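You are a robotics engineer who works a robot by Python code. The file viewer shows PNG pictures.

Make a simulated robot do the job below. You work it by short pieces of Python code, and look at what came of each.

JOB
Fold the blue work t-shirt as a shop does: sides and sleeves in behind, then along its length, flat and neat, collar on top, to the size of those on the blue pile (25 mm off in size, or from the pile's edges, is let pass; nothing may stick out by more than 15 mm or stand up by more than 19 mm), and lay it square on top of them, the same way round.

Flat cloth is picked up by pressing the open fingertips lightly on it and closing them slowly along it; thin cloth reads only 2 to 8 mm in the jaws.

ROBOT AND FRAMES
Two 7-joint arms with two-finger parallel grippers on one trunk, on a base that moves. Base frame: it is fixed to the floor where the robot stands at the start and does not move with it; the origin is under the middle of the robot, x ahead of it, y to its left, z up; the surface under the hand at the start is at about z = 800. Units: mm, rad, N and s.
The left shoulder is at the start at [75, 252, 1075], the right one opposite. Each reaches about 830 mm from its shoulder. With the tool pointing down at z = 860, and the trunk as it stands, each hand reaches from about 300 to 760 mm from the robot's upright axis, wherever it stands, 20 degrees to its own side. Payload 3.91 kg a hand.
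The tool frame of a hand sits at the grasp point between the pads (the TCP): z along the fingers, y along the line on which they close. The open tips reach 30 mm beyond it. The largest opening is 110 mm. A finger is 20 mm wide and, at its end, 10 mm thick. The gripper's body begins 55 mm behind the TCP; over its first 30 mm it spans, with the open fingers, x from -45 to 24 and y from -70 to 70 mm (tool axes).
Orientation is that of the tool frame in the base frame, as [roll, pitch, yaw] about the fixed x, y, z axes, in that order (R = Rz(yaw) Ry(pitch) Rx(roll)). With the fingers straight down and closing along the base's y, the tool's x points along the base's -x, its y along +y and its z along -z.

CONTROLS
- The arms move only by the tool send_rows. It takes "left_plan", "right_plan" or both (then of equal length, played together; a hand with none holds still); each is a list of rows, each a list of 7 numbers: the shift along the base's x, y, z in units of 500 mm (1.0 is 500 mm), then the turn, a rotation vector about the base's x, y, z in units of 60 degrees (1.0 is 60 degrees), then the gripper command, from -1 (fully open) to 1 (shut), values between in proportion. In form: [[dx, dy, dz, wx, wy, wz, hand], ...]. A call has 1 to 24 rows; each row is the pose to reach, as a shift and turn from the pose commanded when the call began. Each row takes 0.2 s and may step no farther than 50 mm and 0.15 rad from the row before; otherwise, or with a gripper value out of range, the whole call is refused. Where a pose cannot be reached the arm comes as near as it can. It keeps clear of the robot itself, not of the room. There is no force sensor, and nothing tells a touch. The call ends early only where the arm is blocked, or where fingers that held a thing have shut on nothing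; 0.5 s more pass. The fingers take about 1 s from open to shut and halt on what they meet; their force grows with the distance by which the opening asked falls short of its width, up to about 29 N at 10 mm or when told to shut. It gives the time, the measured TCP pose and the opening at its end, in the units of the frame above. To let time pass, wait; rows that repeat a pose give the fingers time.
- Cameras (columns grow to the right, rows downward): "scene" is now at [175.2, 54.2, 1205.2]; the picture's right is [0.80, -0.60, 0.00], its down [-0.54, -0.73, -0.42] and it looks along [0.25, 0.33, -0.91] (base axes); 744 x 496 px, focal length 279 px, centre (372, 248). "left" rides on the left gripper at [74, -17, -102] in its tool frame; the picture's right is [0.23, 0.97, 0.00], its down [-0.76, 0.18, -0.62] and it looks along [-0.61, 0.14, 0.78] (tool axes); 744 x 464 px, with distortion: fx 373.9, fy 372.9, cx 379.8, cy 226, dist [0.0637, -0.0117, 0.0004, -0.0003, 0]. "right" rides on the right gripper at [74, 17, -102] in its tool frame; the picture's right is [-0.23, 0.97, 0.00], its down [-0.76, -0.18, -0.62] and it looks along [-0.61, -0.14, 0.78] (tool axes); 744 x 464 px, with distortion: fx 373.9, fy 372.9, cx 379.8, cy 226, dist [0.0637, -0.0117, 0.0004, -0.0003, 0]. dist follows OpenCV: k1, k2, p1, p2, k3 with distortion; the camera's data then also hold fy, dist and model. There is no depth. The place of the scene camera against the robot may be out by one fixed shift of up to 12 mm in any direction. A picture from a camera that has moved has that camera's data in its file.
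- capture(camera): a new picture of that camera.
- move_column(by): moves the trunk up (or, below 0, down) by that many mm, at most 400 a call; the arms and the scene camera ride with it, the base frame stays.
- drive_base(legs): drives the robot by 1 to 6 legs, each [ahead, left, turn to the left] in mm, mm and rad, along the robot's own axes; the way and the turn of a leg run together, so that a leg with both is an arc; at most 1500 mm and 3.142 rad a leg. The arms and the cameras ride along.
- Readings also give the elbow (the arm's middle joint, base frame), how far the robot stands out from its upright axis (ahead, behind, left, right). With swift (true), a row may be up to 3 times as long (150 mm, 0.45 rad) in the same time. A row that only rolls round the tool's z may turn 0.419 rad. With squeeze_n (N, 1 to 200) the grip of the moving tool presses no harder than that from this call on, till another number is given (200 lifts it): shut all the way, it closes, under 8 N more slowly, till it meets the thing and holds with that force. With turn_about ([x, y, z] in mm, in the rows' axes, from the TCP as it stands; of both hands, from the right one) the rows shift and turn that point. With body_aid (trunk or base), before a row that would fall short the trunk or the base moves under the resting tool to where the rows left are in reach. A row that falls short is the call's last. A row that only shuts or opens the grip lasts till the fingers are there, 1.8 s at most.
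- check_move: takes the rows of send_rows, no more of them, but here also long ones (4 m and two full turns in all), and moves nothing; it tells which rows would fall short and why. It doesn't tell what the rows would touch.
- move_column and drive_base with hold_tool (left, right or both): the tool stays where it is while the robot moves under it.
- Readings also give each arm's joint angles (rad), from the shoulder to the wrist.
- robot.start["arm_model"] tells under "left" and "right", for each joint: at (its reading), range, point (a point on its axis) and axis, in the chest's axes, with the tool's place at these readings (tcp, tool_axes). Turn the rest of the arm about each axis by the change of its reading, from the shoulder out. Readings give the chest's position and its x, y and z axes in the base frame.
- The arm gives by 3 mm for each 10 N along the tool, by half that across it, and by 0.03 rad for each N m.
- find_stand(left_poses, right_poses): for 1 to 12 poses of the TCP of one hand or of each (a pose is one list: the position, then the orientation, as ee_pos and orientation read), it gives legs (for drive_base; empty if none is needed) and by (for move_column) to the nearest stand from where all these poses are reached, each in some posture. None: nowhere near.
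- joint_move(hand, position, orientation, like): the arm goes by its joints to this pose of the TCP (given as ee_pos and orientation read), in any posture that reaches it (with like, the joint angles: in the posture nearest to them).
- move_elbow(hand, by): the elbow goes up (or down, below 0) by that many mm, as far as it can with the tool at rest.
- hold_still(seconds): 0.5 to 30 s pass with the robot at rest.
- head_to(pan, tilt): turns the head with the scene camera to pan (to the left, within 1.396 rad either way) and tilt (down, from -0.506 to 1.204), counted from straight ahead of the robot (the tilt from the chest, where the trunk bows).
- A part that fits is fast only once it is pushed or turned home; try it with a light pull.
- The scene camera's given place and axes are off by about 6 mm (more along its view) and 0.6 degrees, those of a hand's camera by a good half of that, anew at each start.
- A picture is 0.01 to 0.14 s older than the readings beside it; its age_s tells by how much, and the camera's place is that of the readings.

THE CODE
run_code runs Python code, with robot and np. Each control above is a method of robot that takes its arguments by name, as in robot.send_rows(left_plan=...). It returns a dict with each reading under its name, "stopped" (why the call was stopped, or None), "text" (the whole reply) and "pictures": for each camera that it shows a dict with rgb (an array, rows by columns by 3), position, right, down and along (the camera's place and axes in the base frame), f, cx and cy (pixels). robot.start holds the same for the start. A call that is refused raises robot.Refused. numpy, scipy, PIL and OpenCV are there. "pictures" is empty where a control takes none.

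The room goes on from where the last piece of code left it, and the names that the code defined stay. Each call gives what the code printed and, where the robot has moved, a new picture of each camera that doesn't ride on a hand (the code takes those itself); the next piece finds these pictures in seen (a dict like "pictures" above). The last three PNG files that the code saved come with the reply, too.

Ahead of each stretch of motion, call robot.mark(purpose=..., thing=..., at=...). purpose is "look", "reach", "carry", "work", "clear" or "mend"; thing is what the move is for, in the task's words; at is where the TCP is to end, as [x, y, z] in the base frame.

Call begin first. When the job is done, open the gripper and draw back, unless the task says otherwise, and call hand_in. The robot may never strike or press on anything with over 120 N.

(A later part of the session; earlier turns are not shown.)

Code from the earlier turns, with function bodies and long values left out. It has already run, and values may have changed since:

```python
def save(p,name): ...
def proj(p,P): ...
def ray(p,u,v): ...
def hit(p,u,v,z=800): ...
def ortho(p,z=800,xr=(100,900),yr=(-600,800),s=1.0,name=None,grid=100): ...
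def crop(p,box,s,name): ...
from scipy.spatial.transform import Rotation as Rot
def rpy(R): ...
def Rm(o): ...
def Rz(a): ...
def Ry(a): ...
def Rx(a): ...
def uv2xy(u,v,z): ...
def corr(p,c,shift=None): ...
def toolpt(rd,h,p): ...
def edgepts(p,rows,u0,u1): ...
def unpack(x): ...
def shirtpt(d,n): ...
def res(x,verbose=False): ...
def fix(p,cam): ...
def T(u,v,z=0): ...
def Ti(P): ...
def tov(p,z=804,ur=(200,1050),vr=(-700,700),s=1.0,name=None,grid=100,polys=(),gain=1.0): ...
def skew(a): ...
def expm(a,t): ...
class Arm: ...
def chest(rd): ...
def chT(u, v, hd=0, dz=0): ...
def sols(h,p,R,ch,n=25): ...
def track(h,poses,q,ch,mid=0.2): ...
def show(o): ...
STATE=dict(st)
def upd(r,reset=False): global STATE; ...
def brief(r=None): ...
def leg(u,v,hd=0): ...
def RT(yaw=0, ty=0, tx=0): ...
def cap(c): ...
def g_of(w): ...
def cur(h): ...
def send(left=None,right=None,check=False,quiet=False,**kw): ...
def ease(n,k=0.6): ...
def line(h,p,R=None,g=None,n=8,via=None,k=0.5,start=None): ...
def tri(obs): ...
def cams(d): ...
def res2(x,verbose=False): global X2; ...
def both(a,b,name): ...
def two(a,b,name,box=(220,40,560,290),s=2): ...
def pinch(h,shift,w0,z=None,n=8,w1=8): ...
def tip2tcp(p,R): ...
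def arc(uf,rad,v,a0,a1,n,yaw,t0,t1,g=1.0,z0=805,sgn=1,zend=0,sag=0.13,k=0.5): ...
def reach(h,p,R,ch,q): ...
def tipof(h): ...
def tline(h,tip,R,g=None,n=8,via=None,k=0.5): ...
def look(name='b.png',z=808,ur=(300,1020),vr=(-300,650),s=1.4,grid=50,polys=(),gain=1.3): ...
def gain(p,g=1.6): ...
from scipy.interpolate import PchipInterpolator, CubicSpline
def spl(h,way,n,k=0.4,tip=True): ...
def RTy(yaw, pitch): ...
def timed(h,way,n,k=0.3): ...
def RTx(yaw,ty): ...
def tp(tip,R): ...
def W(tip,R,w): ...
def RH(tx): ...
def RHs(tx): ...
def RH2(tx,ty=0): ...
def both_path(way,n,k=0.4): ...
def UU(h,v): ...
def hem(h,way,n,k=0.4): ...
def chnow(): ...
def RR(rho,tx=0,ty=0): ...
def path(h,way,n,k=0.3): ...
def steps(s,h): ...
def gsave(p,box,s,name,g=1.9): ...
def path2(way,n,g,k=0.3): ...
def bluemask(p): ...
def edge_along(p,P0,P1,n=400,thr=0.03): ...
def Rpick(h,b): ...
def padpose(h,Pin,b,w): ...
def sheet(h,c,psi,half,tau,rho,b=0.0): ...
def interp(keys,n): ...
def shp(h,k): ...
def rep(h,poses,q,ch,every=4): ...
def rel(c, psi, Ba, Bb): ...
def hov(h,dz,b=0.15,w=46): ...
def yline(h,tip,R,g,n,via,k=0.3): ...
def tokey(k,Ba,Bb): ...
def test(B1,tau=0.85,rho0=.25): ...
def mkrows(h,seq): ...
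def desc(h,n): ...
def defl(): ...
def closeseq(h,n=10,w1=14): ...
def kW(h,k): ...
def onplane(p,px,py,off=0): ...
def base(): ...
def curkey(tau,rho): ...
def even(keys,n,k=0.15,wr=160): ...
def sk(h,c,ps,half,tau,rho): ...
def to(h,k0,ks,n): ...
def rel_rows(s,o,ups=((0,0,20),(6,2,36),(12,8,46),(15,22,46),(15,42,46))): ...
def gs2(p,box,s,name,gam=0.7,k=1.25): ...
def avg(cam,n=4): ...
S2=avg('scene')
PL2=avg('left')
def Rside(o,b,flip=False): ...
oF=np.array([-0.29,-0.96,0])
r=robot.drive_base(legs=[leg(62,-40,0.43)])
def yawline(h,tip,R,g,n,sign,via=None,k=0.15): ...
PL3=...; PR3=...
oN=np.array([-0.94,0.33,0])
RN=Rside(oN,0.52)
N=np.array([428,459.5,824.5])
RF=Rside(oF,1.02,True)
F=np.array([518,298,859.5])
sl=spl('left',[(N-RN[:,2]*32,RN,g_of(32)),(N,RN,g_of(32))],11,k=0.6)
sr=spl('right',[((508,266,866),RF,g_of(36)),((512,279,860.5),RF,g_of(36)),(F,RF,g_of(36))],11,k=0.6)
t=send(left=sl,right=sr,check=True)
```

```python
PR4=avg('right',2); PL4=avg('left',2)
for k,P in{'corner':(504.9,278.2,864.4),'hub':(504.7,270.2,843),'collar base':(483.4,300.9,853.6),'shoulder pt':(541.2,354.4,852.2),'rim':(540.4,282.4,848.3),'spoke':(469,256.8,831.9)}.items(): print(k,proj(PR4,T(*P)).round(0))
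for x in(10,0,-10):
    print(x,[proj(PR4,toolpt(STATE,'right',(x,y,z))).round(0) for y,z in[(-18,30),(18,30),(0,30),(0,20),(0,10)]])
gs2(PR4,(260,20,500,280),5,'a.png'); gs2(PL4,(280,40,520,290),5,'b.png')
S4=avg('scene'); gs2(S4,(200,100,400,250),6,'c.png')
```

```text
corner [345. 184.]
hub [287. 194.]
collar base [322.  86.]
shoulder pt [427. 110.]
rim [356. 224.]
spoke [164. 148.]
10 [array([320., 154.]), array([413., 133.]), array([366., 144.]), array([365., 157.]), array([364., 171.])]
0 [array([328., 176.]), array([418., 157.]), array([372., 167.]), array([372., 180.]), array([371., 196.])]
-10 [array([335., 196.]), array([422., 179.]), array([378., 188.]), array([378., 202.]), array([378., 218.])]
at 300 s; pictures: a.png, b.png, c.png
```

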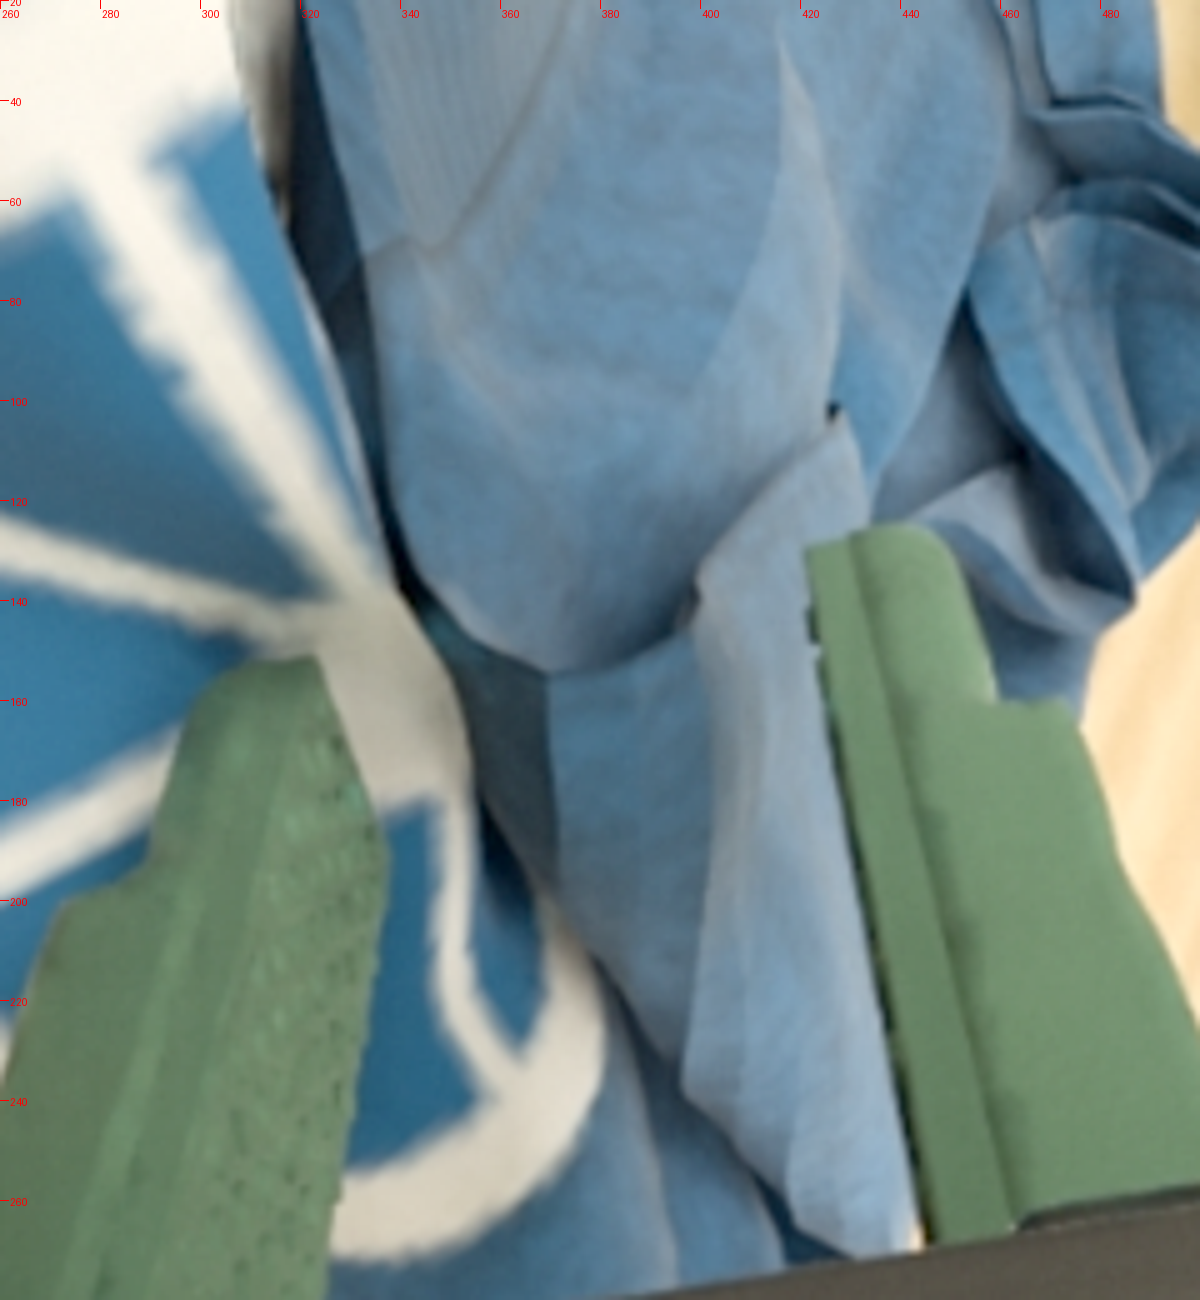

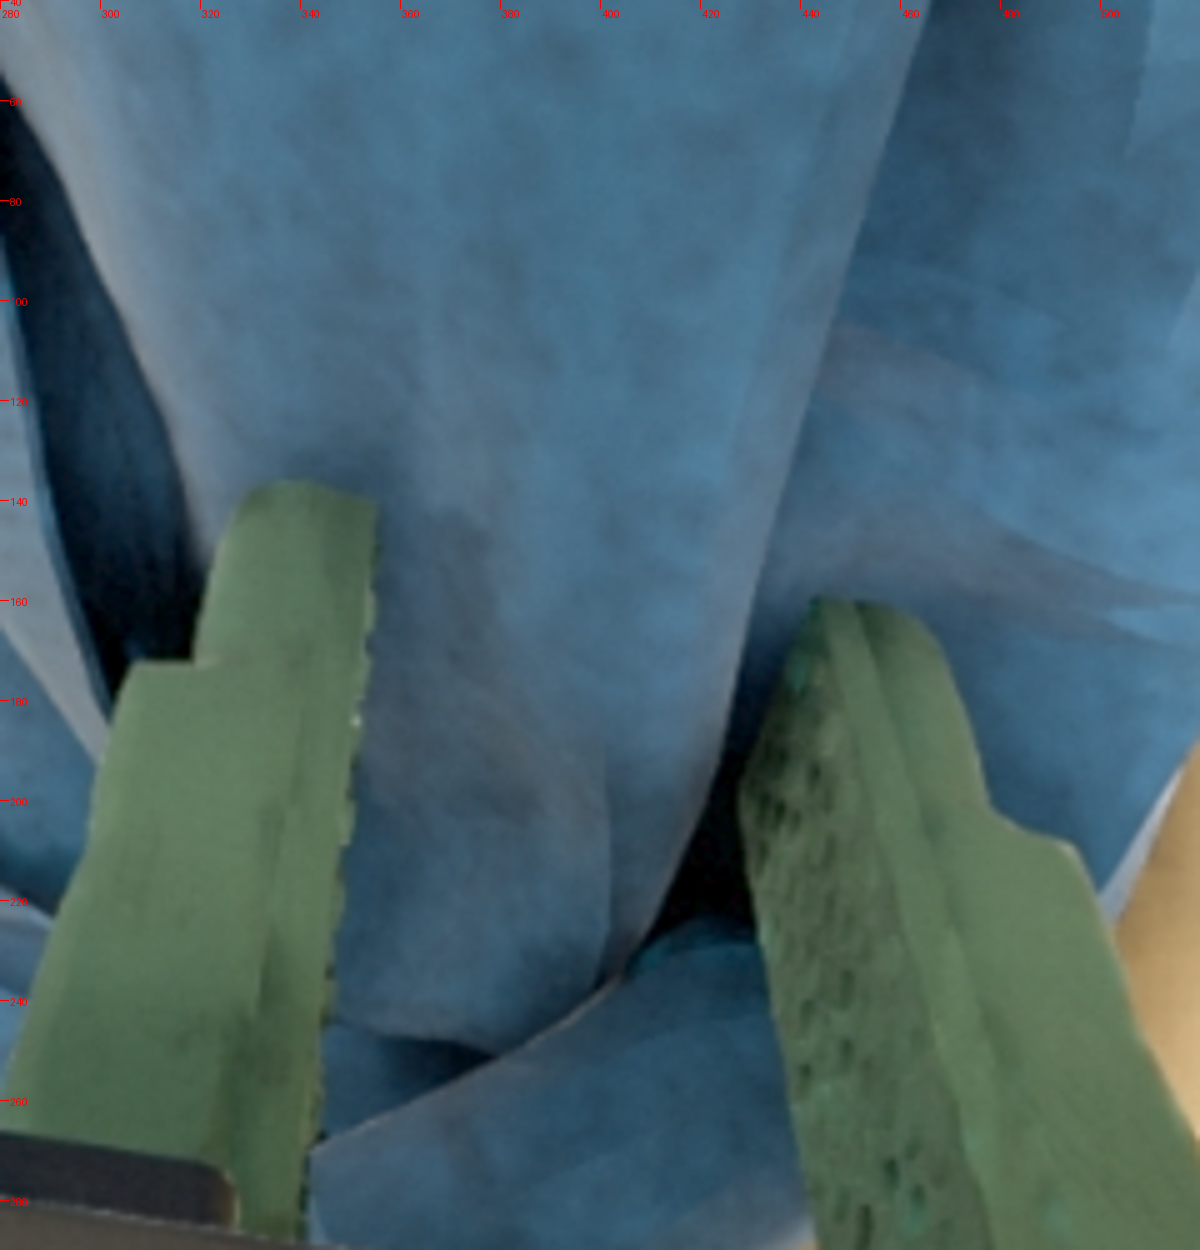

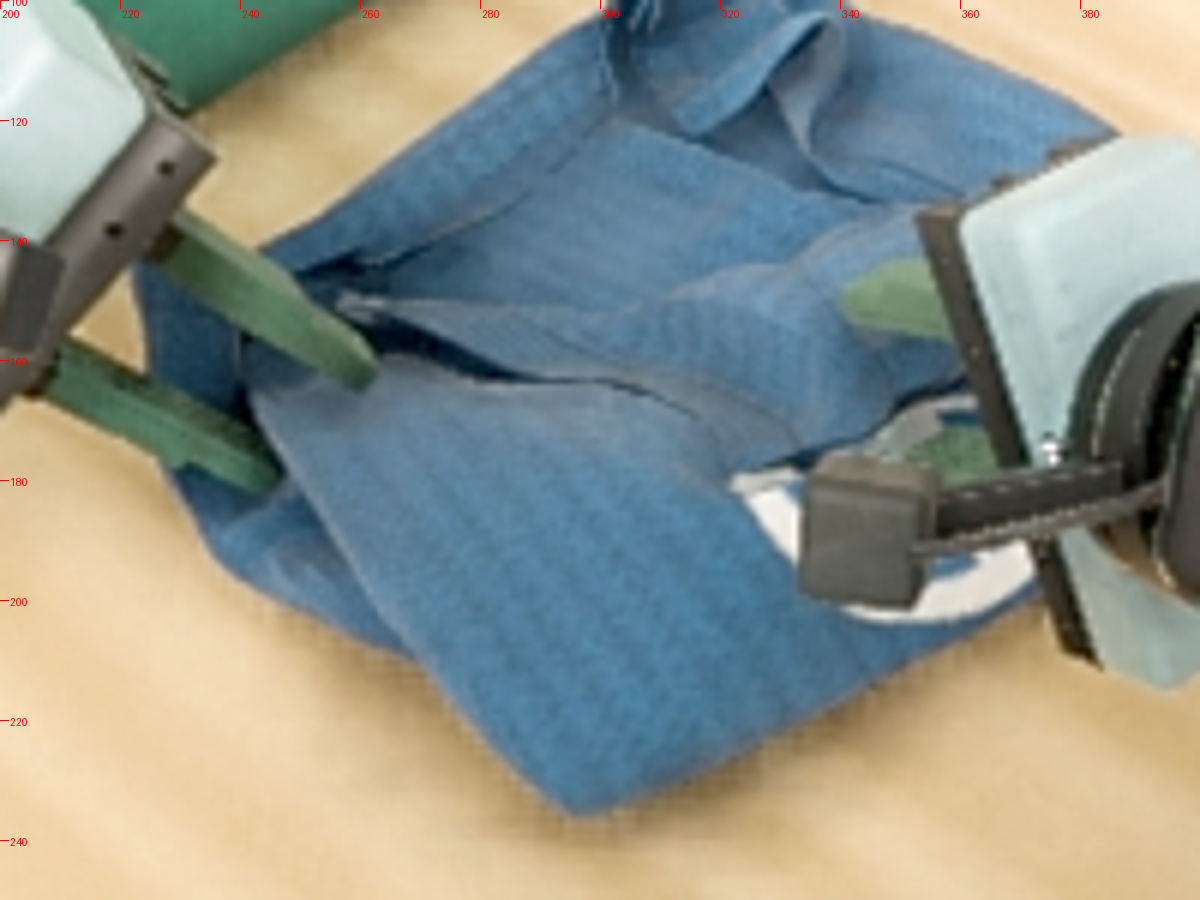

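```python
sl=[W(N+np.array([0,0,1.5])*s,RN,32-21*s) for s in np.arange(1,7)/6]+[W(N+[0,0,2],RN,0)]
sr=[W(F+np.array([3,10,4])*min(1,s*1.3),RF,36-25*s) for s in np.arange(1,7)/6]+[W(F+[3,10,4],RF,0)]
sl+=[W(N+np.array([2,-8,38])*s+[0,0,2],RN,0) for s in ease(5)]
sr+=[W(F+[3,10,4]+np.array([8,0,34])*s,RF,0) for s in ease(5)]
t=send(left=sl,right=sr,check=True)
if 'every' in t:
    send(left=sl,right=sr)
    pl=cap('left');pr=cap('right'); two(gain(pl,1.6),gain(pr,1.6),'a.png',box=(170,0,610,300))
    S4=avg('scene',2); gs2(S4,(180,70,420,260),5,'c.png')
```

```text
every row is in reach
t 303.1 stopped None base [ 62.1 -41.1] 0.431 chest [115.0, 4.0, 1080.3]
  left [415.7 455.1 890.7] rot [-0.455 -0.322  1.202] w 4.2 q [2.354, 1.21, -1.888, 1.976, 1.616, -0.922, 1.546] elb [  28.  553. 1093.]
  right [521.7 282.3 913.3] rot [ 1.013 -0.143 -0.267] w 3.8 q [1.916, 0.312, -1.506, 1.82, -2.506, 0.855, -0.648] elb [ 556. -171. 1004.]
at 304 s; pictures: scene, a.png, c.png
```

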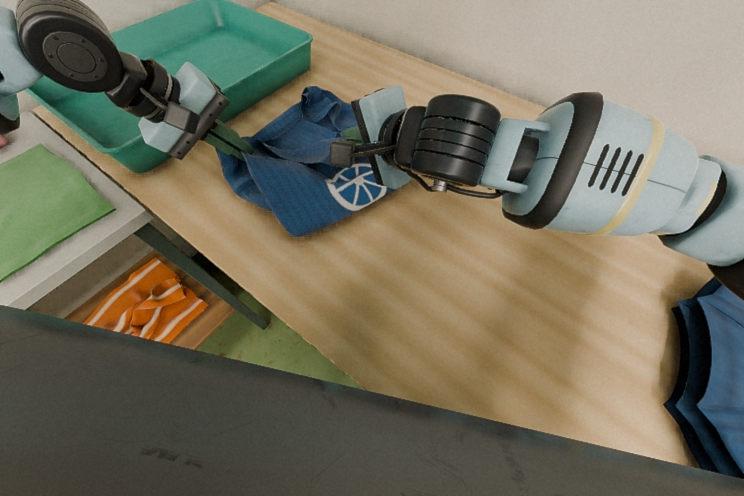

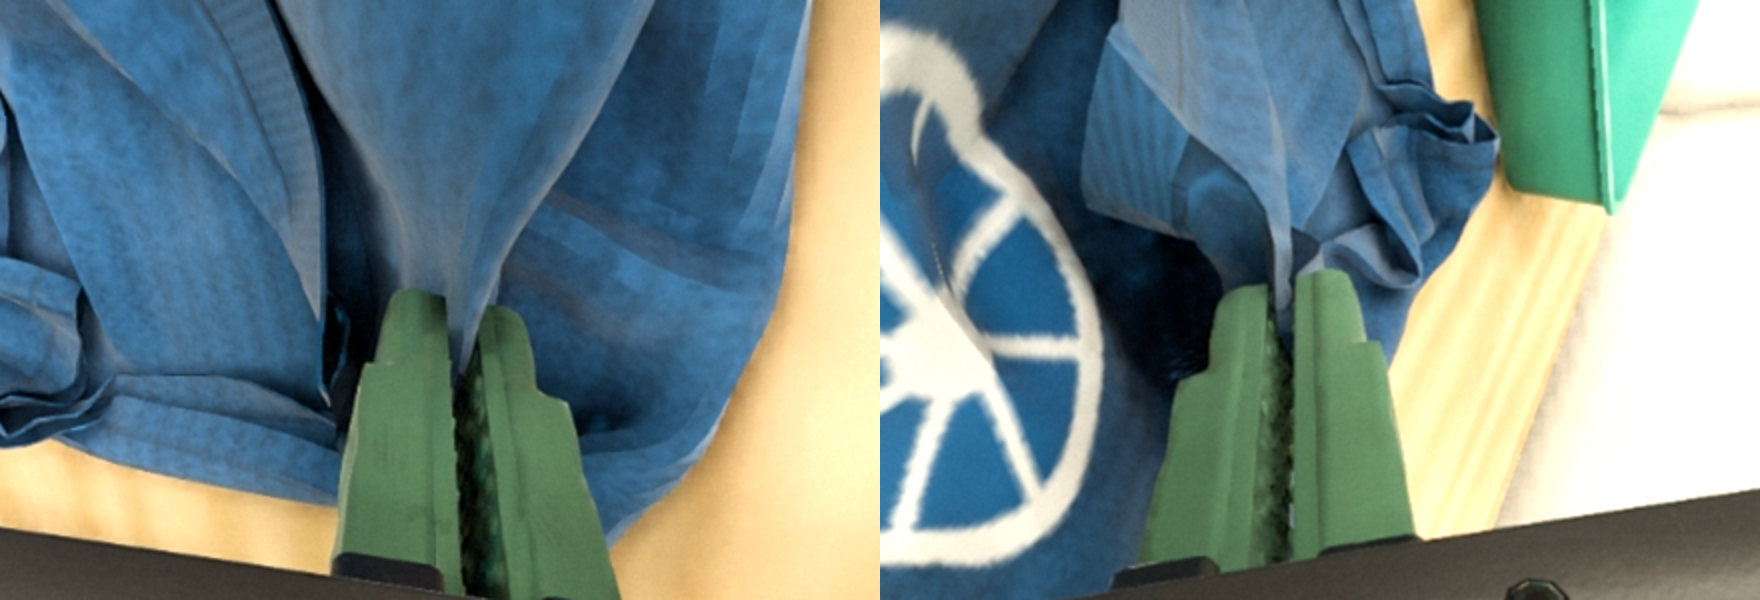

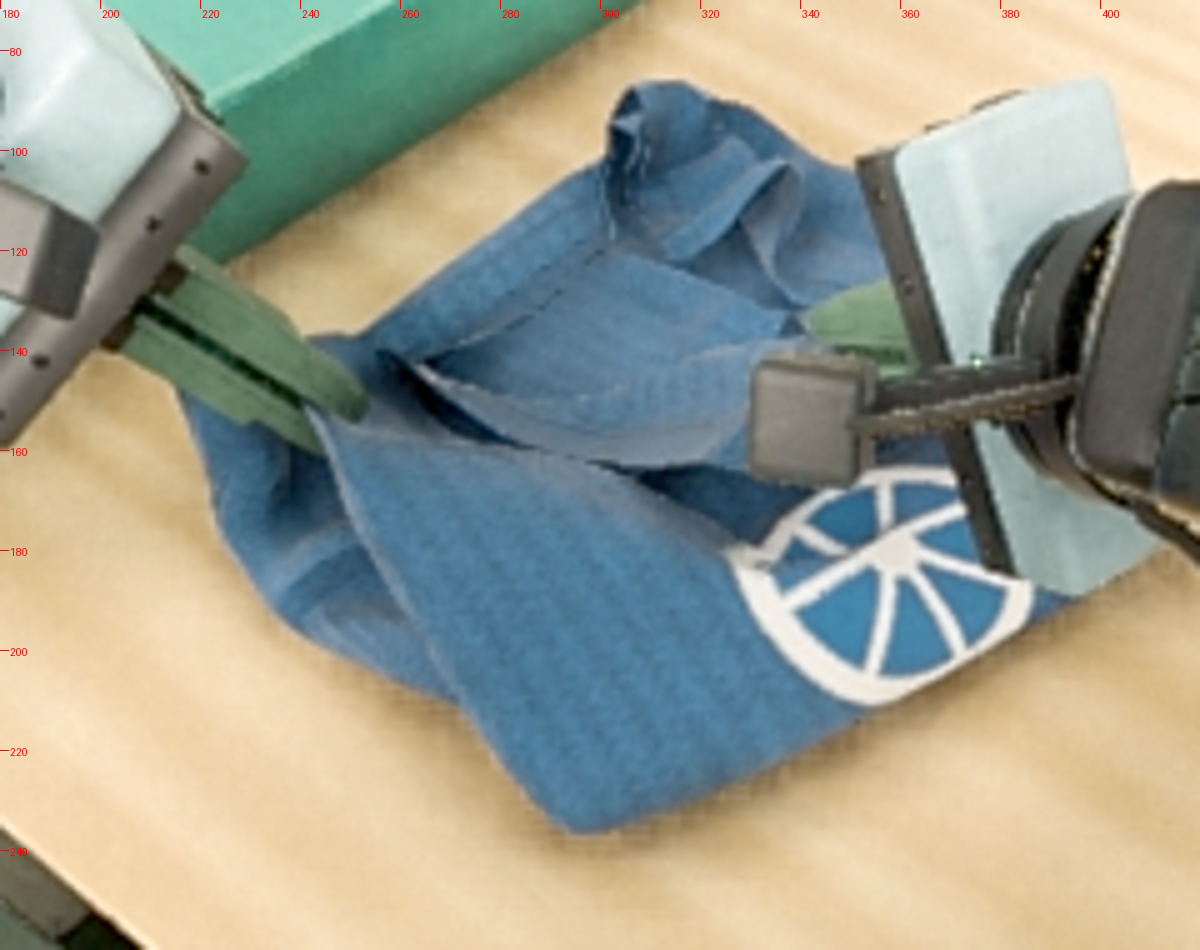

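```python
def RD(yaw,az,b):
    """tool rolled to yaw, then leaned by b so that the fingers point toward azimuth az"""
    d=np.array([np.cos(az),np.sin(az),0]); return Rot.from_rotvec(np.cross([0,0,-1.],d)*b).as_matrix()@RT(yaw)
sl=yawline('left',(450,330,1095),RD(-0.35,-0.3,0.75),1.0,16,-1,via=(432,430,1000),k=0.35)
sr=yawline('right',(656,272,1120),RD(-0.1,1.05,0.85),1.0,16,0,via=(590,290,1020),k=0.35)
print(steps(sl,'left'),steps(sr,'right'),[round(np.linalg.norm(a[0]+30*a[1][:,2]-b[0]-30*b[1][:,2])) for a,b in zip(sl,sr)])
t=send(left=sl,right=sr,check=True)
if 'every' in t:
    send(left=sl,right=sr)
    pl=cap('left');pr=cap('right'); both(gain(pl,1.5),gain(pr,1.5),'a.png')
    S4=avg('scene',2); gs2(S4,(150,0,480,280),4,'c.png')
```

```text
[19.218  0.12 ] [19.524  0.028] [180, 182, 185, 188, 190, 193, 196, 198, 200, 202, 205, 207, 209, 211, 213, 215]
every row is in reach
t 307.4 stopped None base [ 62.1 -41.1] 0.431 chest [115.2, 4.0, 1080.5]
  left [ 431.1  334.8 1117.8] rot [-0.097 -0.75  -0.33 ] w 3.8 q [2.621, 1.044, -1.534, 2.098, 1.744, -1.138, 0.368] elb [  64.  539. 1163.]
  right [ 645.2  251.2 1139.7] rot [ 0.761 -0.384 -0.096] w 3.8 q [2.41, 0.283, -1.393, 1.368, -1.775, 1.129, -1.429] elb [ 546. -164. 1167.]
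at 309 s; pictures: scene, a.png, c.png
```

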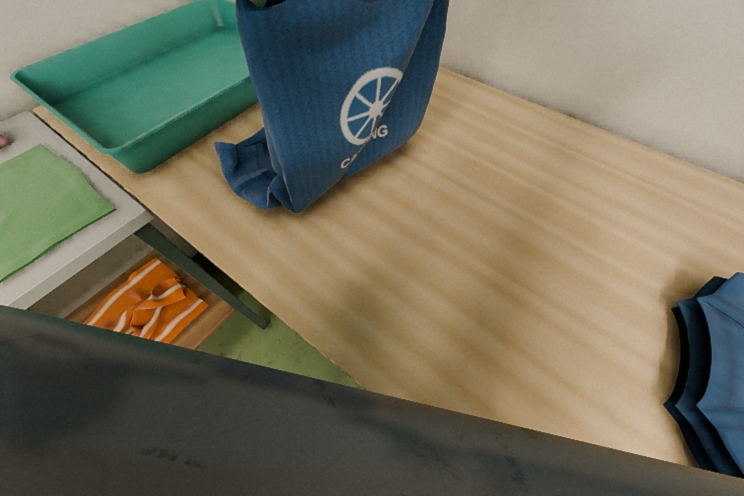

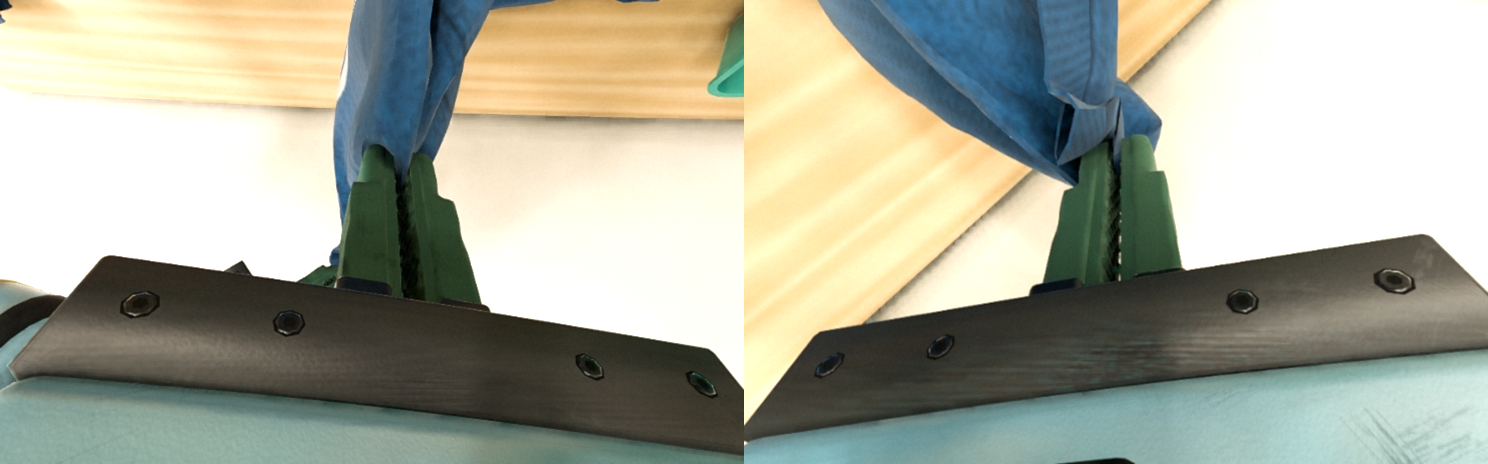

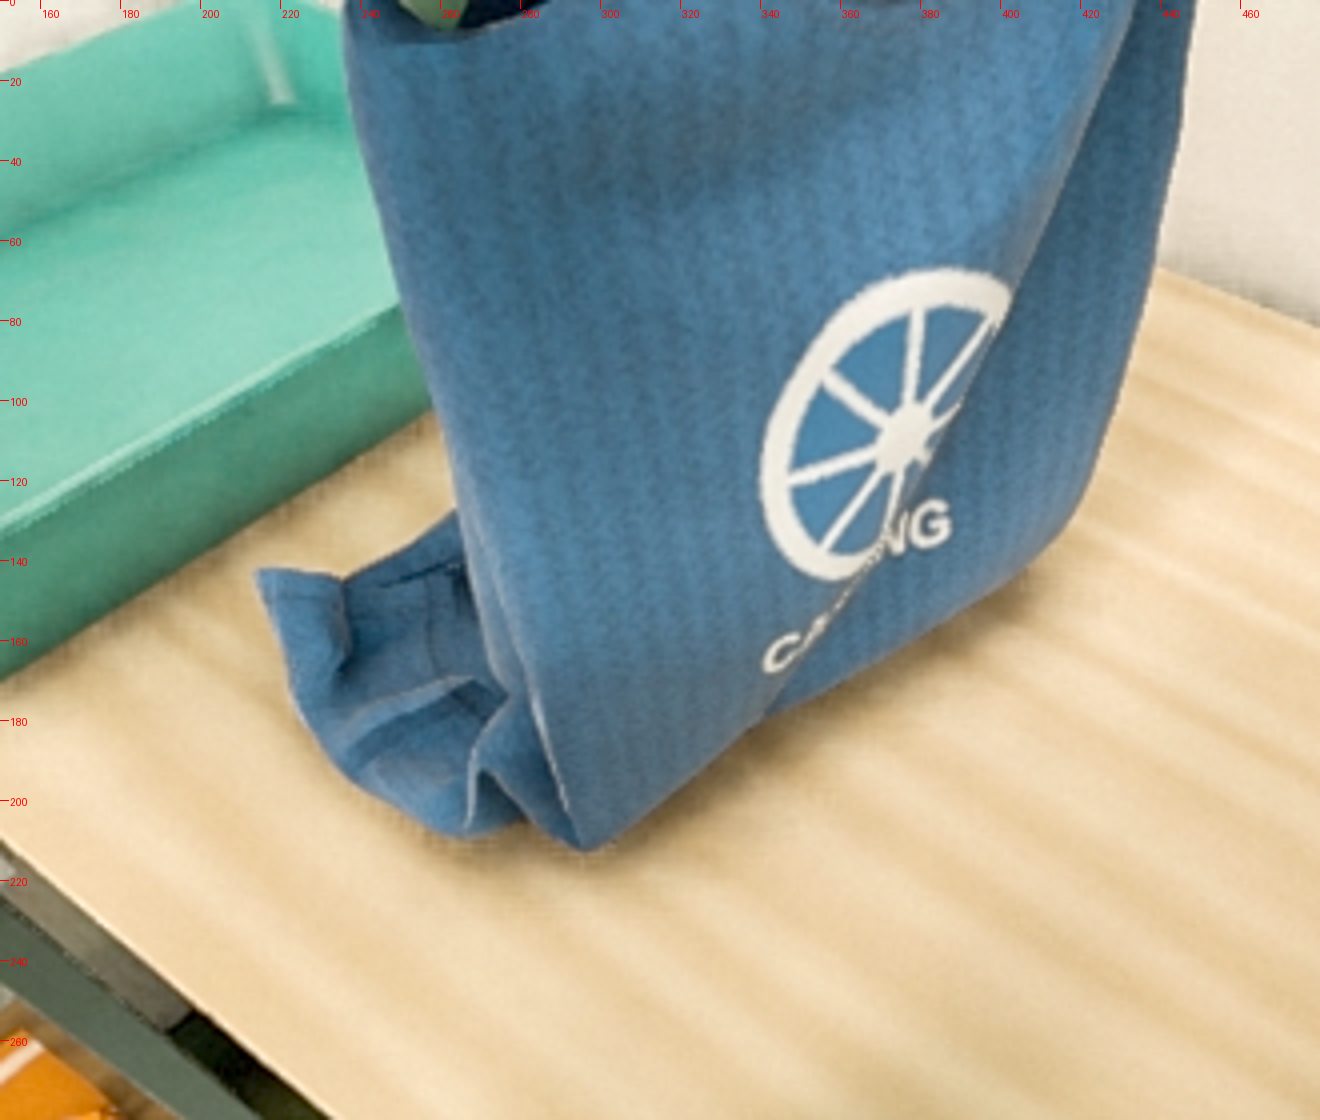

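```python
r=robot.drive_base(legs=[leg(62,-232,0.42)]); upd(r,True); brief(); print(r['stopped'])
print(tipof('left'),tipof('right'))
pl=cap('left');pr=cap('right'); both(gain(pl,1.5),gain(pr,1.5),'a.png')
S4=avg('scene',2); gs2(S4,(120,0,480,280),3.6,'c.png')
```

```text
t 311.1 stopped None base [  59.8 -231.3] 0.427 chest [144.9, -184.8, 1080.6]
  left [ 430.6  141.6 1117.1] rot [-0.098 -0.744 -0.344] w 3.8 q [2.62, 1.042, -1.534, 2.094, 1.749, -1.143, 0.358] elb [  65.  348. 1163.]
  right [ 644.1   56.7 1139.5] rot [ 0.756 -0.39  -0.1  ] w 3.8 q [2.412, 0.281, -1.395, 1.367, -1.775, 1.133, -1.431] elb [ 542. -357. 1168.]
None
[ 449.959  135.356 1095.07 ] [ 655.536   76.177 1119.715]
at 312 s; pictures: scene, a.png, c.png
```

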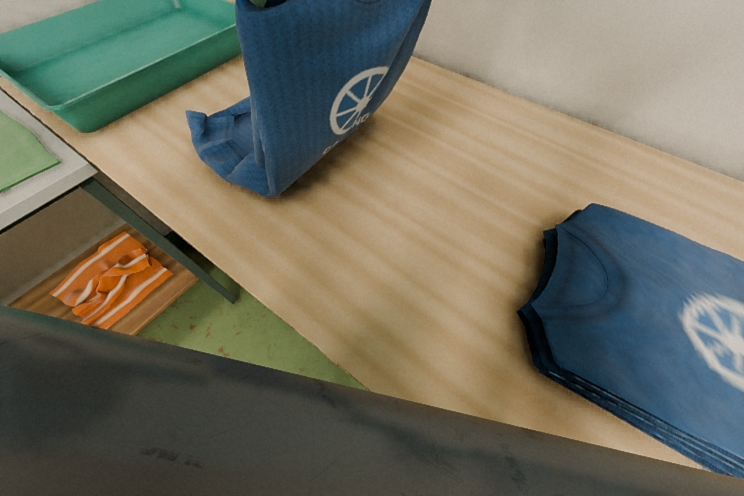

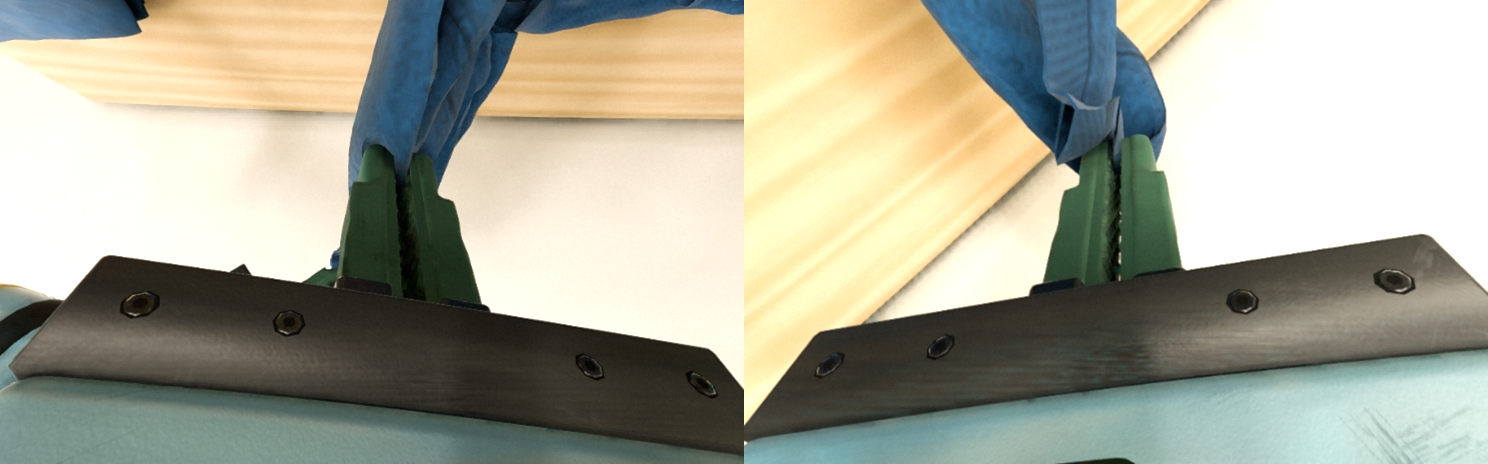

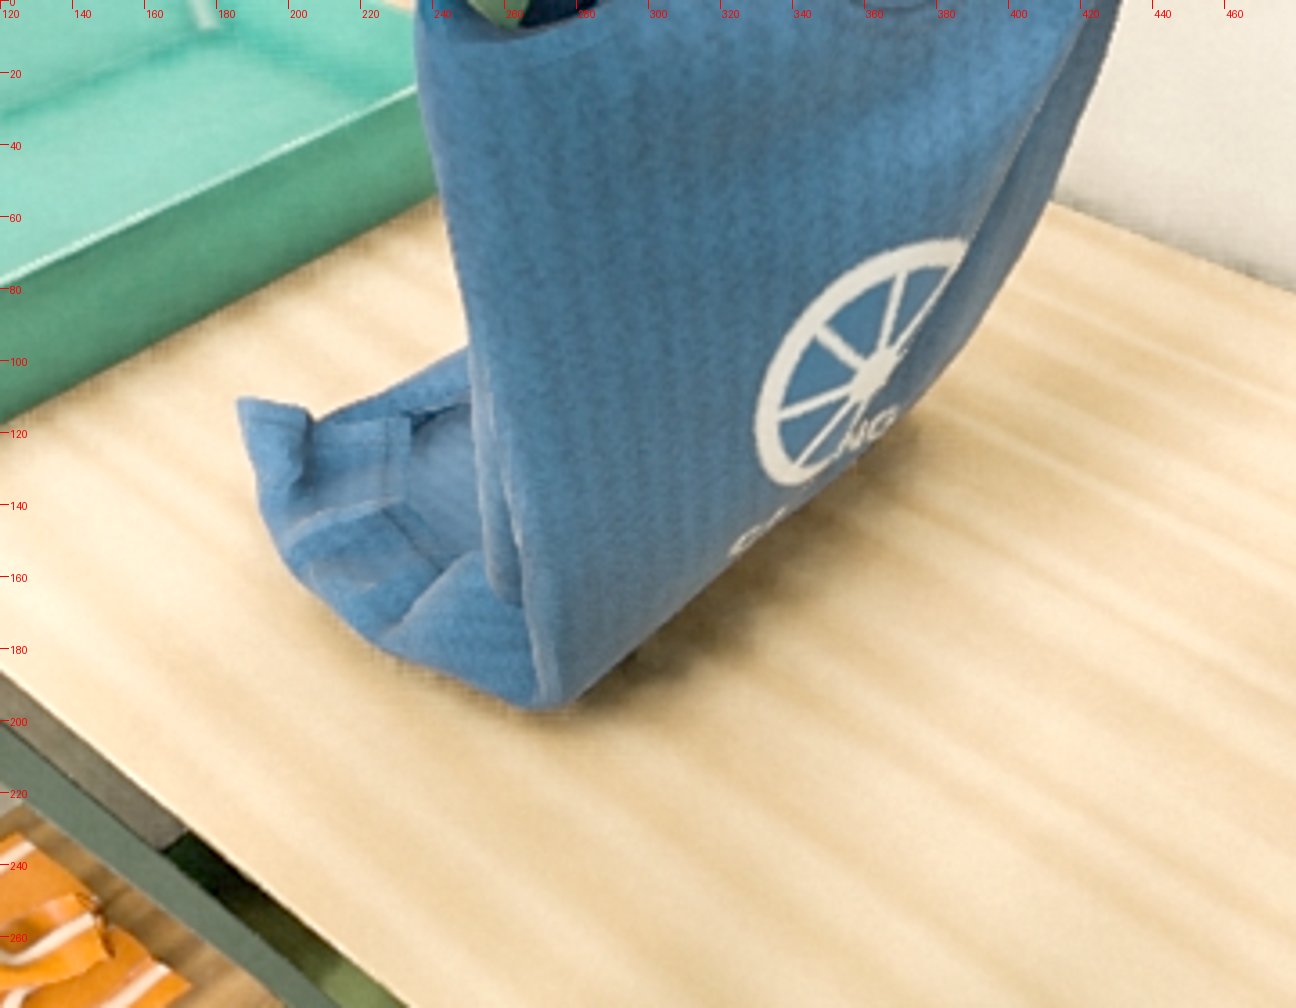

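```python
for px,z in[((186,111),845),((207,117),808),((234,117),812),((199,152),808),((226,177),808),((268,197),815),((250,97),808),((295,184),803),((365,103),900)]: print(px,Ti(hit(S4,*px,z)).round(0))
PL4=avg('left',2); gs2(PL4,(300,0,744,200),3,'a.png')
tov(S4,z=810,ur=(300,750),vr=(50,600),s=2,grid=50,name='b.png',gain=1.6)
```

```text
(186, 111) [446. 463. 845.]
(207, 117) [481. 472. 808.]
(234, 117) [513. 421. 812.]
(199, 152) [403. 396. 808.]
(226, 177) [391. 301. 808.]
(268, 197) [402. 198. 815.]
(250, 97) [585. 454. 808.]
(295, 184) [458. 191. 803.]
(365, 103) [614. 144. 900.]
at 312 s; pictures: a.png, b.png
```

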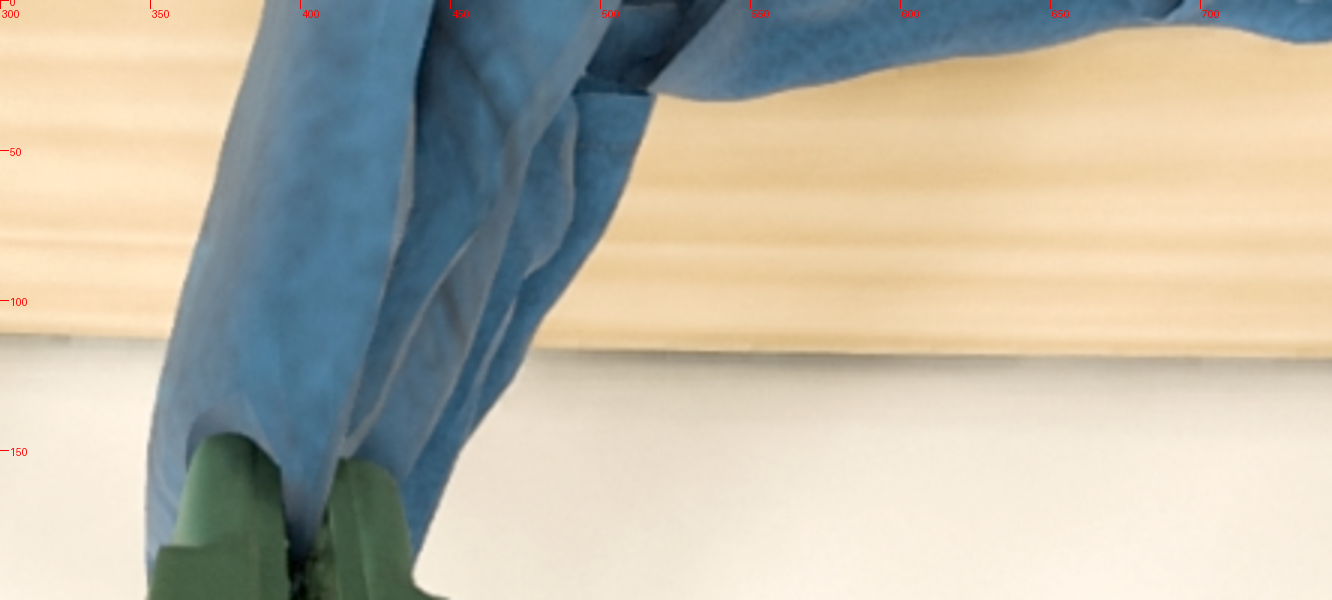

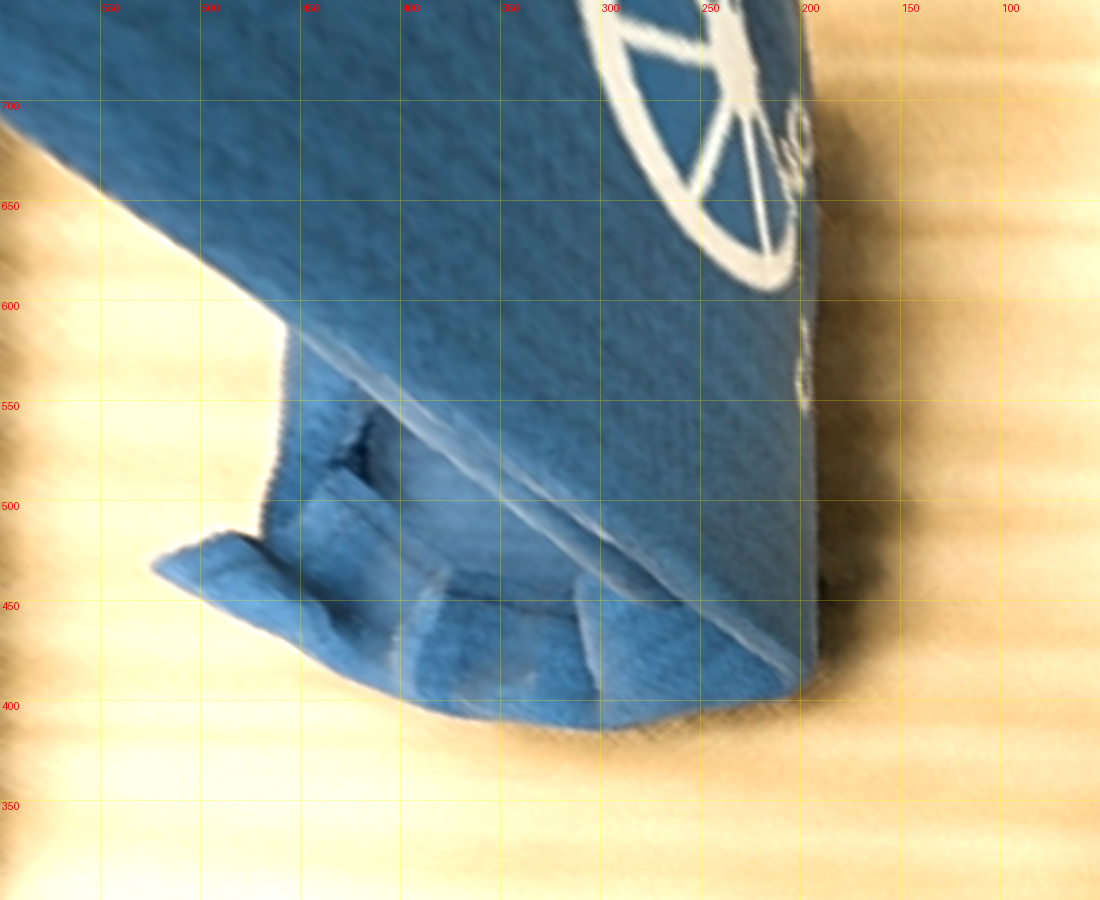

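```python
def tv(az,b): return np.cross([0,0,-1.],[np.cos(az),np.sin(az),0])*b
def split(R):
    z=R[:,2]; ax=np.cross([0,0,-1.],z); s=np.linalg.norm(ax); t=ax/s*np.arccos(np.clip(-z[2],-1,1)) if s>1e-6 else np.zeros(3)
    M=Rot.from_rotvec(-t).as_matrix()@R; return t,np.arctan2(M[1,1],M[0,1])-np.pi/2
def way(h,keys,n,k=0.35,fr=None,g=None):
    """keys: (tip, yaw, azimuth, lean); yaw is taken continuously from the present one (nearest to the first key)"""
    p0,R0,g0=cur(h); t0,y0=split(R0); y0+=2*np.pi*np.round((keys[0][1]-y0)/(2*np.pi))
    A=np.array([np.r_[tipof(h),y0,t0]]+[np.r_[x[0],x[1],tv(x[2],x[3])] for x in keys],float)
    f=PchipInterpolator(np.linspace(0,1,len(A)) if fr is None else [0]+list(fr),A); out=[]
    for s in np.clip(ease(n,k),0,1):
        x=f(s); R=Rot.from_rotvec(x[4:7]).as_matrix()@RT(x[3]); out.append((tip2tcp(x[:3],R),R,g0 if g is None else g0+(g-g0)*s))
    return out
sl=way('left',[((438,45,1018),-0.7,-0.6,0.4),((425,-40,925),-1.15,-0.6,0.25),((420,-110,845),-1.55,-0.3,0.25)],20)
sr=way('right',[((653,3,1035),0.3,1.1,0.55),((649,-72,935),0.85,1.6,0.25),((646,-136,848),1.35,3.14,0.15)],20)
print(steps(sl,'left'),steps(sr,'right'))
t=send(left=sl,right=sr,check=True)
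if 'every' in t:
    send(left=sl,right=sr)
    pl=cap('left');pr=cap('right'); both(gain(pl,1.5),gain(pr,1.5),'a.png')
    p=look('b.png',z=812,ur=(300,800),vr=(-280,560),s=1.6)
```

```text
[23.514  0.09 ] [21.909  0.117]
right hand would fall short: row 18, 19, 20 (row 18: joint 7 at its end (1 is at the shoulder); short by 10.0 mm and 0.052 rad; another posture of the arm reaches the last pose; with body_aid the robot looks for a place from which the rows are in reach)
at 312 s; pictures: scene
```

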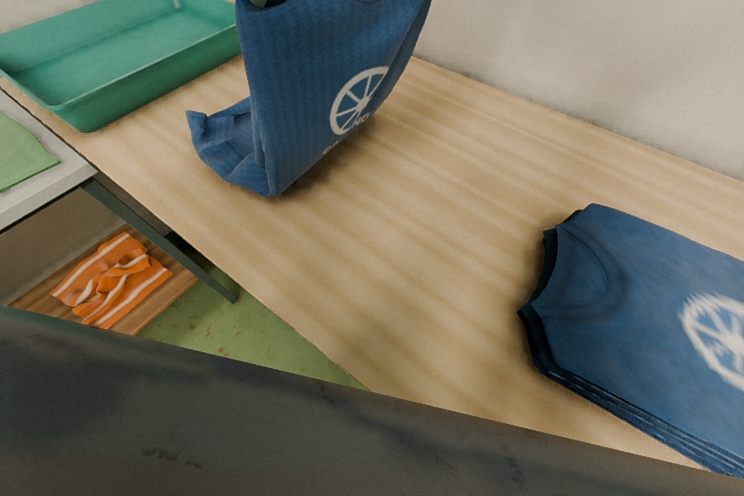

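```python
sr=way('right',[((653,3,1035),0.25,1.1,0.55),((649,-72,935),0.7,1.6,0.25),((646,-136,848),1.05,2.9,0.15)],20)
t=send(left=sl,right=sr,check=True)
if 'every' in t:
    send(left=sl,right=sr)
    pl=cap('left');pr=cap('right'); both(gain(pl,1.5),gain(pr,1.5),'a.png')
    p=look('b.png',z=812,ur=(300,800),vr=(-280,560),s=1.6)
```

```text
every row is in reach
t 316.4 stopped None base [  59.8 -231.4] 0.427 chest [145.0, -185.0, 1080.7]
  left [ 413.4 -107.8  874. ] rot [ 0.127 -0.248 -1.542] w 3.8 q [2.356, 0.197, -1.808, 2.117, 1.424, -1.197, -0.017] elb [ 304.  197. 1140.]
  right [ 649.7 -137.4  877.2] rot [0.111 0.115 1.049] w 3.8 q [2.105, 0.522, -1.553, 1.389, -1.436, 1.58, -2.897] elb [ 565. -431. 1065.]
at 318 s; pictures: scene, a.png, b.png
```

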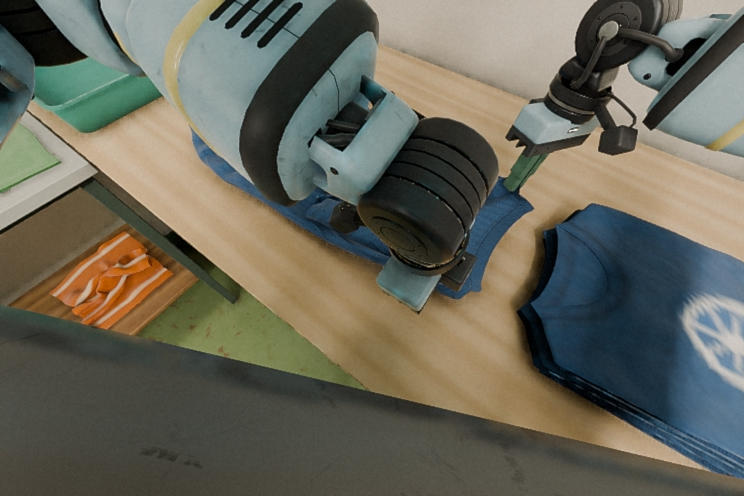

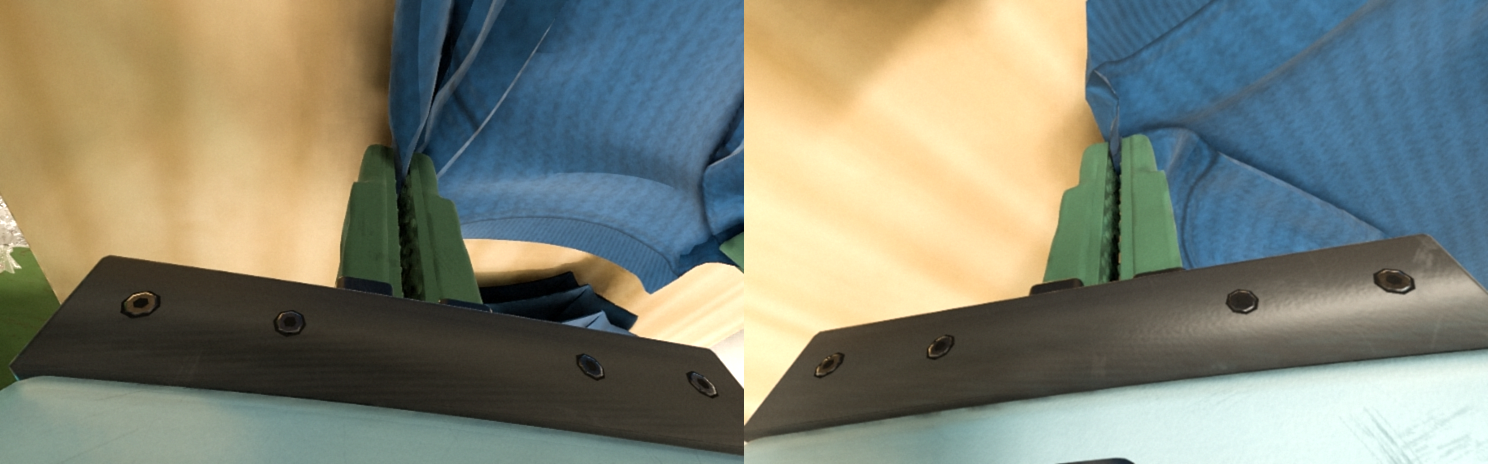

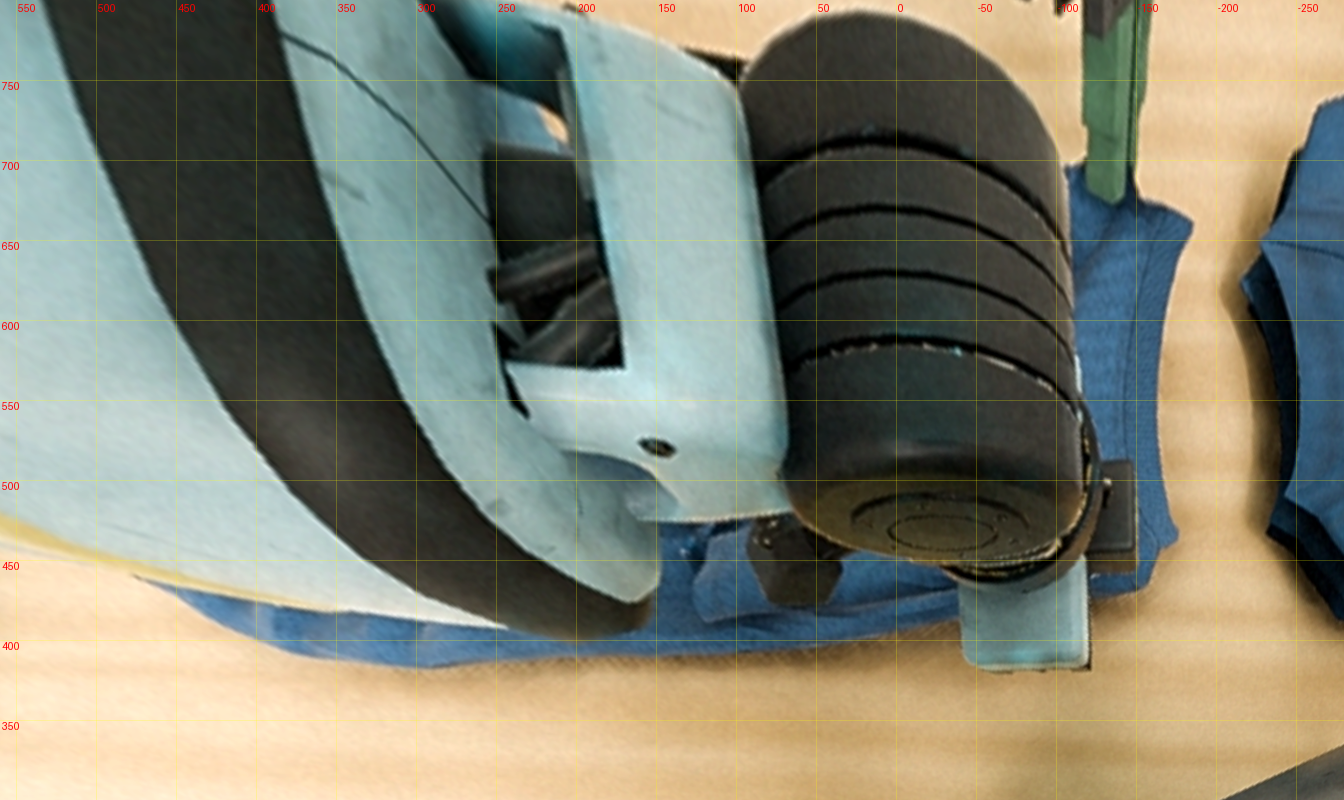

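```python
sl=way('left',[((417,-128,814),-1.55,-0.3,0.28)],5,0.6); sr=way('right',[((647,-153,815),1.05,2.9,0.15)],5,0.6)
sl+=rel_rows(sl,(-1,0,0)); sr+=rel_rows(sr,(0.87,-0.5,0))
sl+=line('left',(440,330,1050),RD(-0.6,-0.3,0.2),g_of(40),n=14,via=(400,-20,1010),start=sl[-1],k=0.3)
sr+=line('right',(600,-210,1040),RD(0.0,1.2,0.45),g_of(40),n=14,via=(660,-170,1000),start=sr[-1],k=0.3)
print(steps(sl,'left'),steps(sr,'right'))
t=send(left=sl,right=sr,check=True)
if 'every' in t and steps(sl,'left')[0]<50:
    send(left=sl,right=sr)
    PL5=avg('left',2);PR5=avg('right',2); both(gain(PL5,1.4),gain(PR5,1.4),'a.png')
    S5=avg('scene'); tov(S5,z=812,ur=(300,800),vr=(-280,560),s=1.7,grid=50,name='b.png',gain=1.5)
```

```text
[44.998  0.079] [20.     0.093]
every row is in reach
t 324.2 stopped None base [  59.8 -231.4] 0.427 chest [144.7, -184.9, 1080.9]
  left [ 439.8  330.5 1050.1] rot [-0.01  -0.203 -0.599] w 39.5 q [2.543, 0.934, -1.698, 1.442, 1.841, -1.616, -0.501] elb [ 106.  342. 1157.]
  right [ 599.4 -210.6 1039.5] rot [ 0.421 -0.16  -0.001] w 40.2 q [2.356, 0.974, -1.407, 2.014, -1.426, 1.4, -1.634] elb [ 524. -581. 1124.]
at 324 s; pictures: scene, a.png, b.png
```

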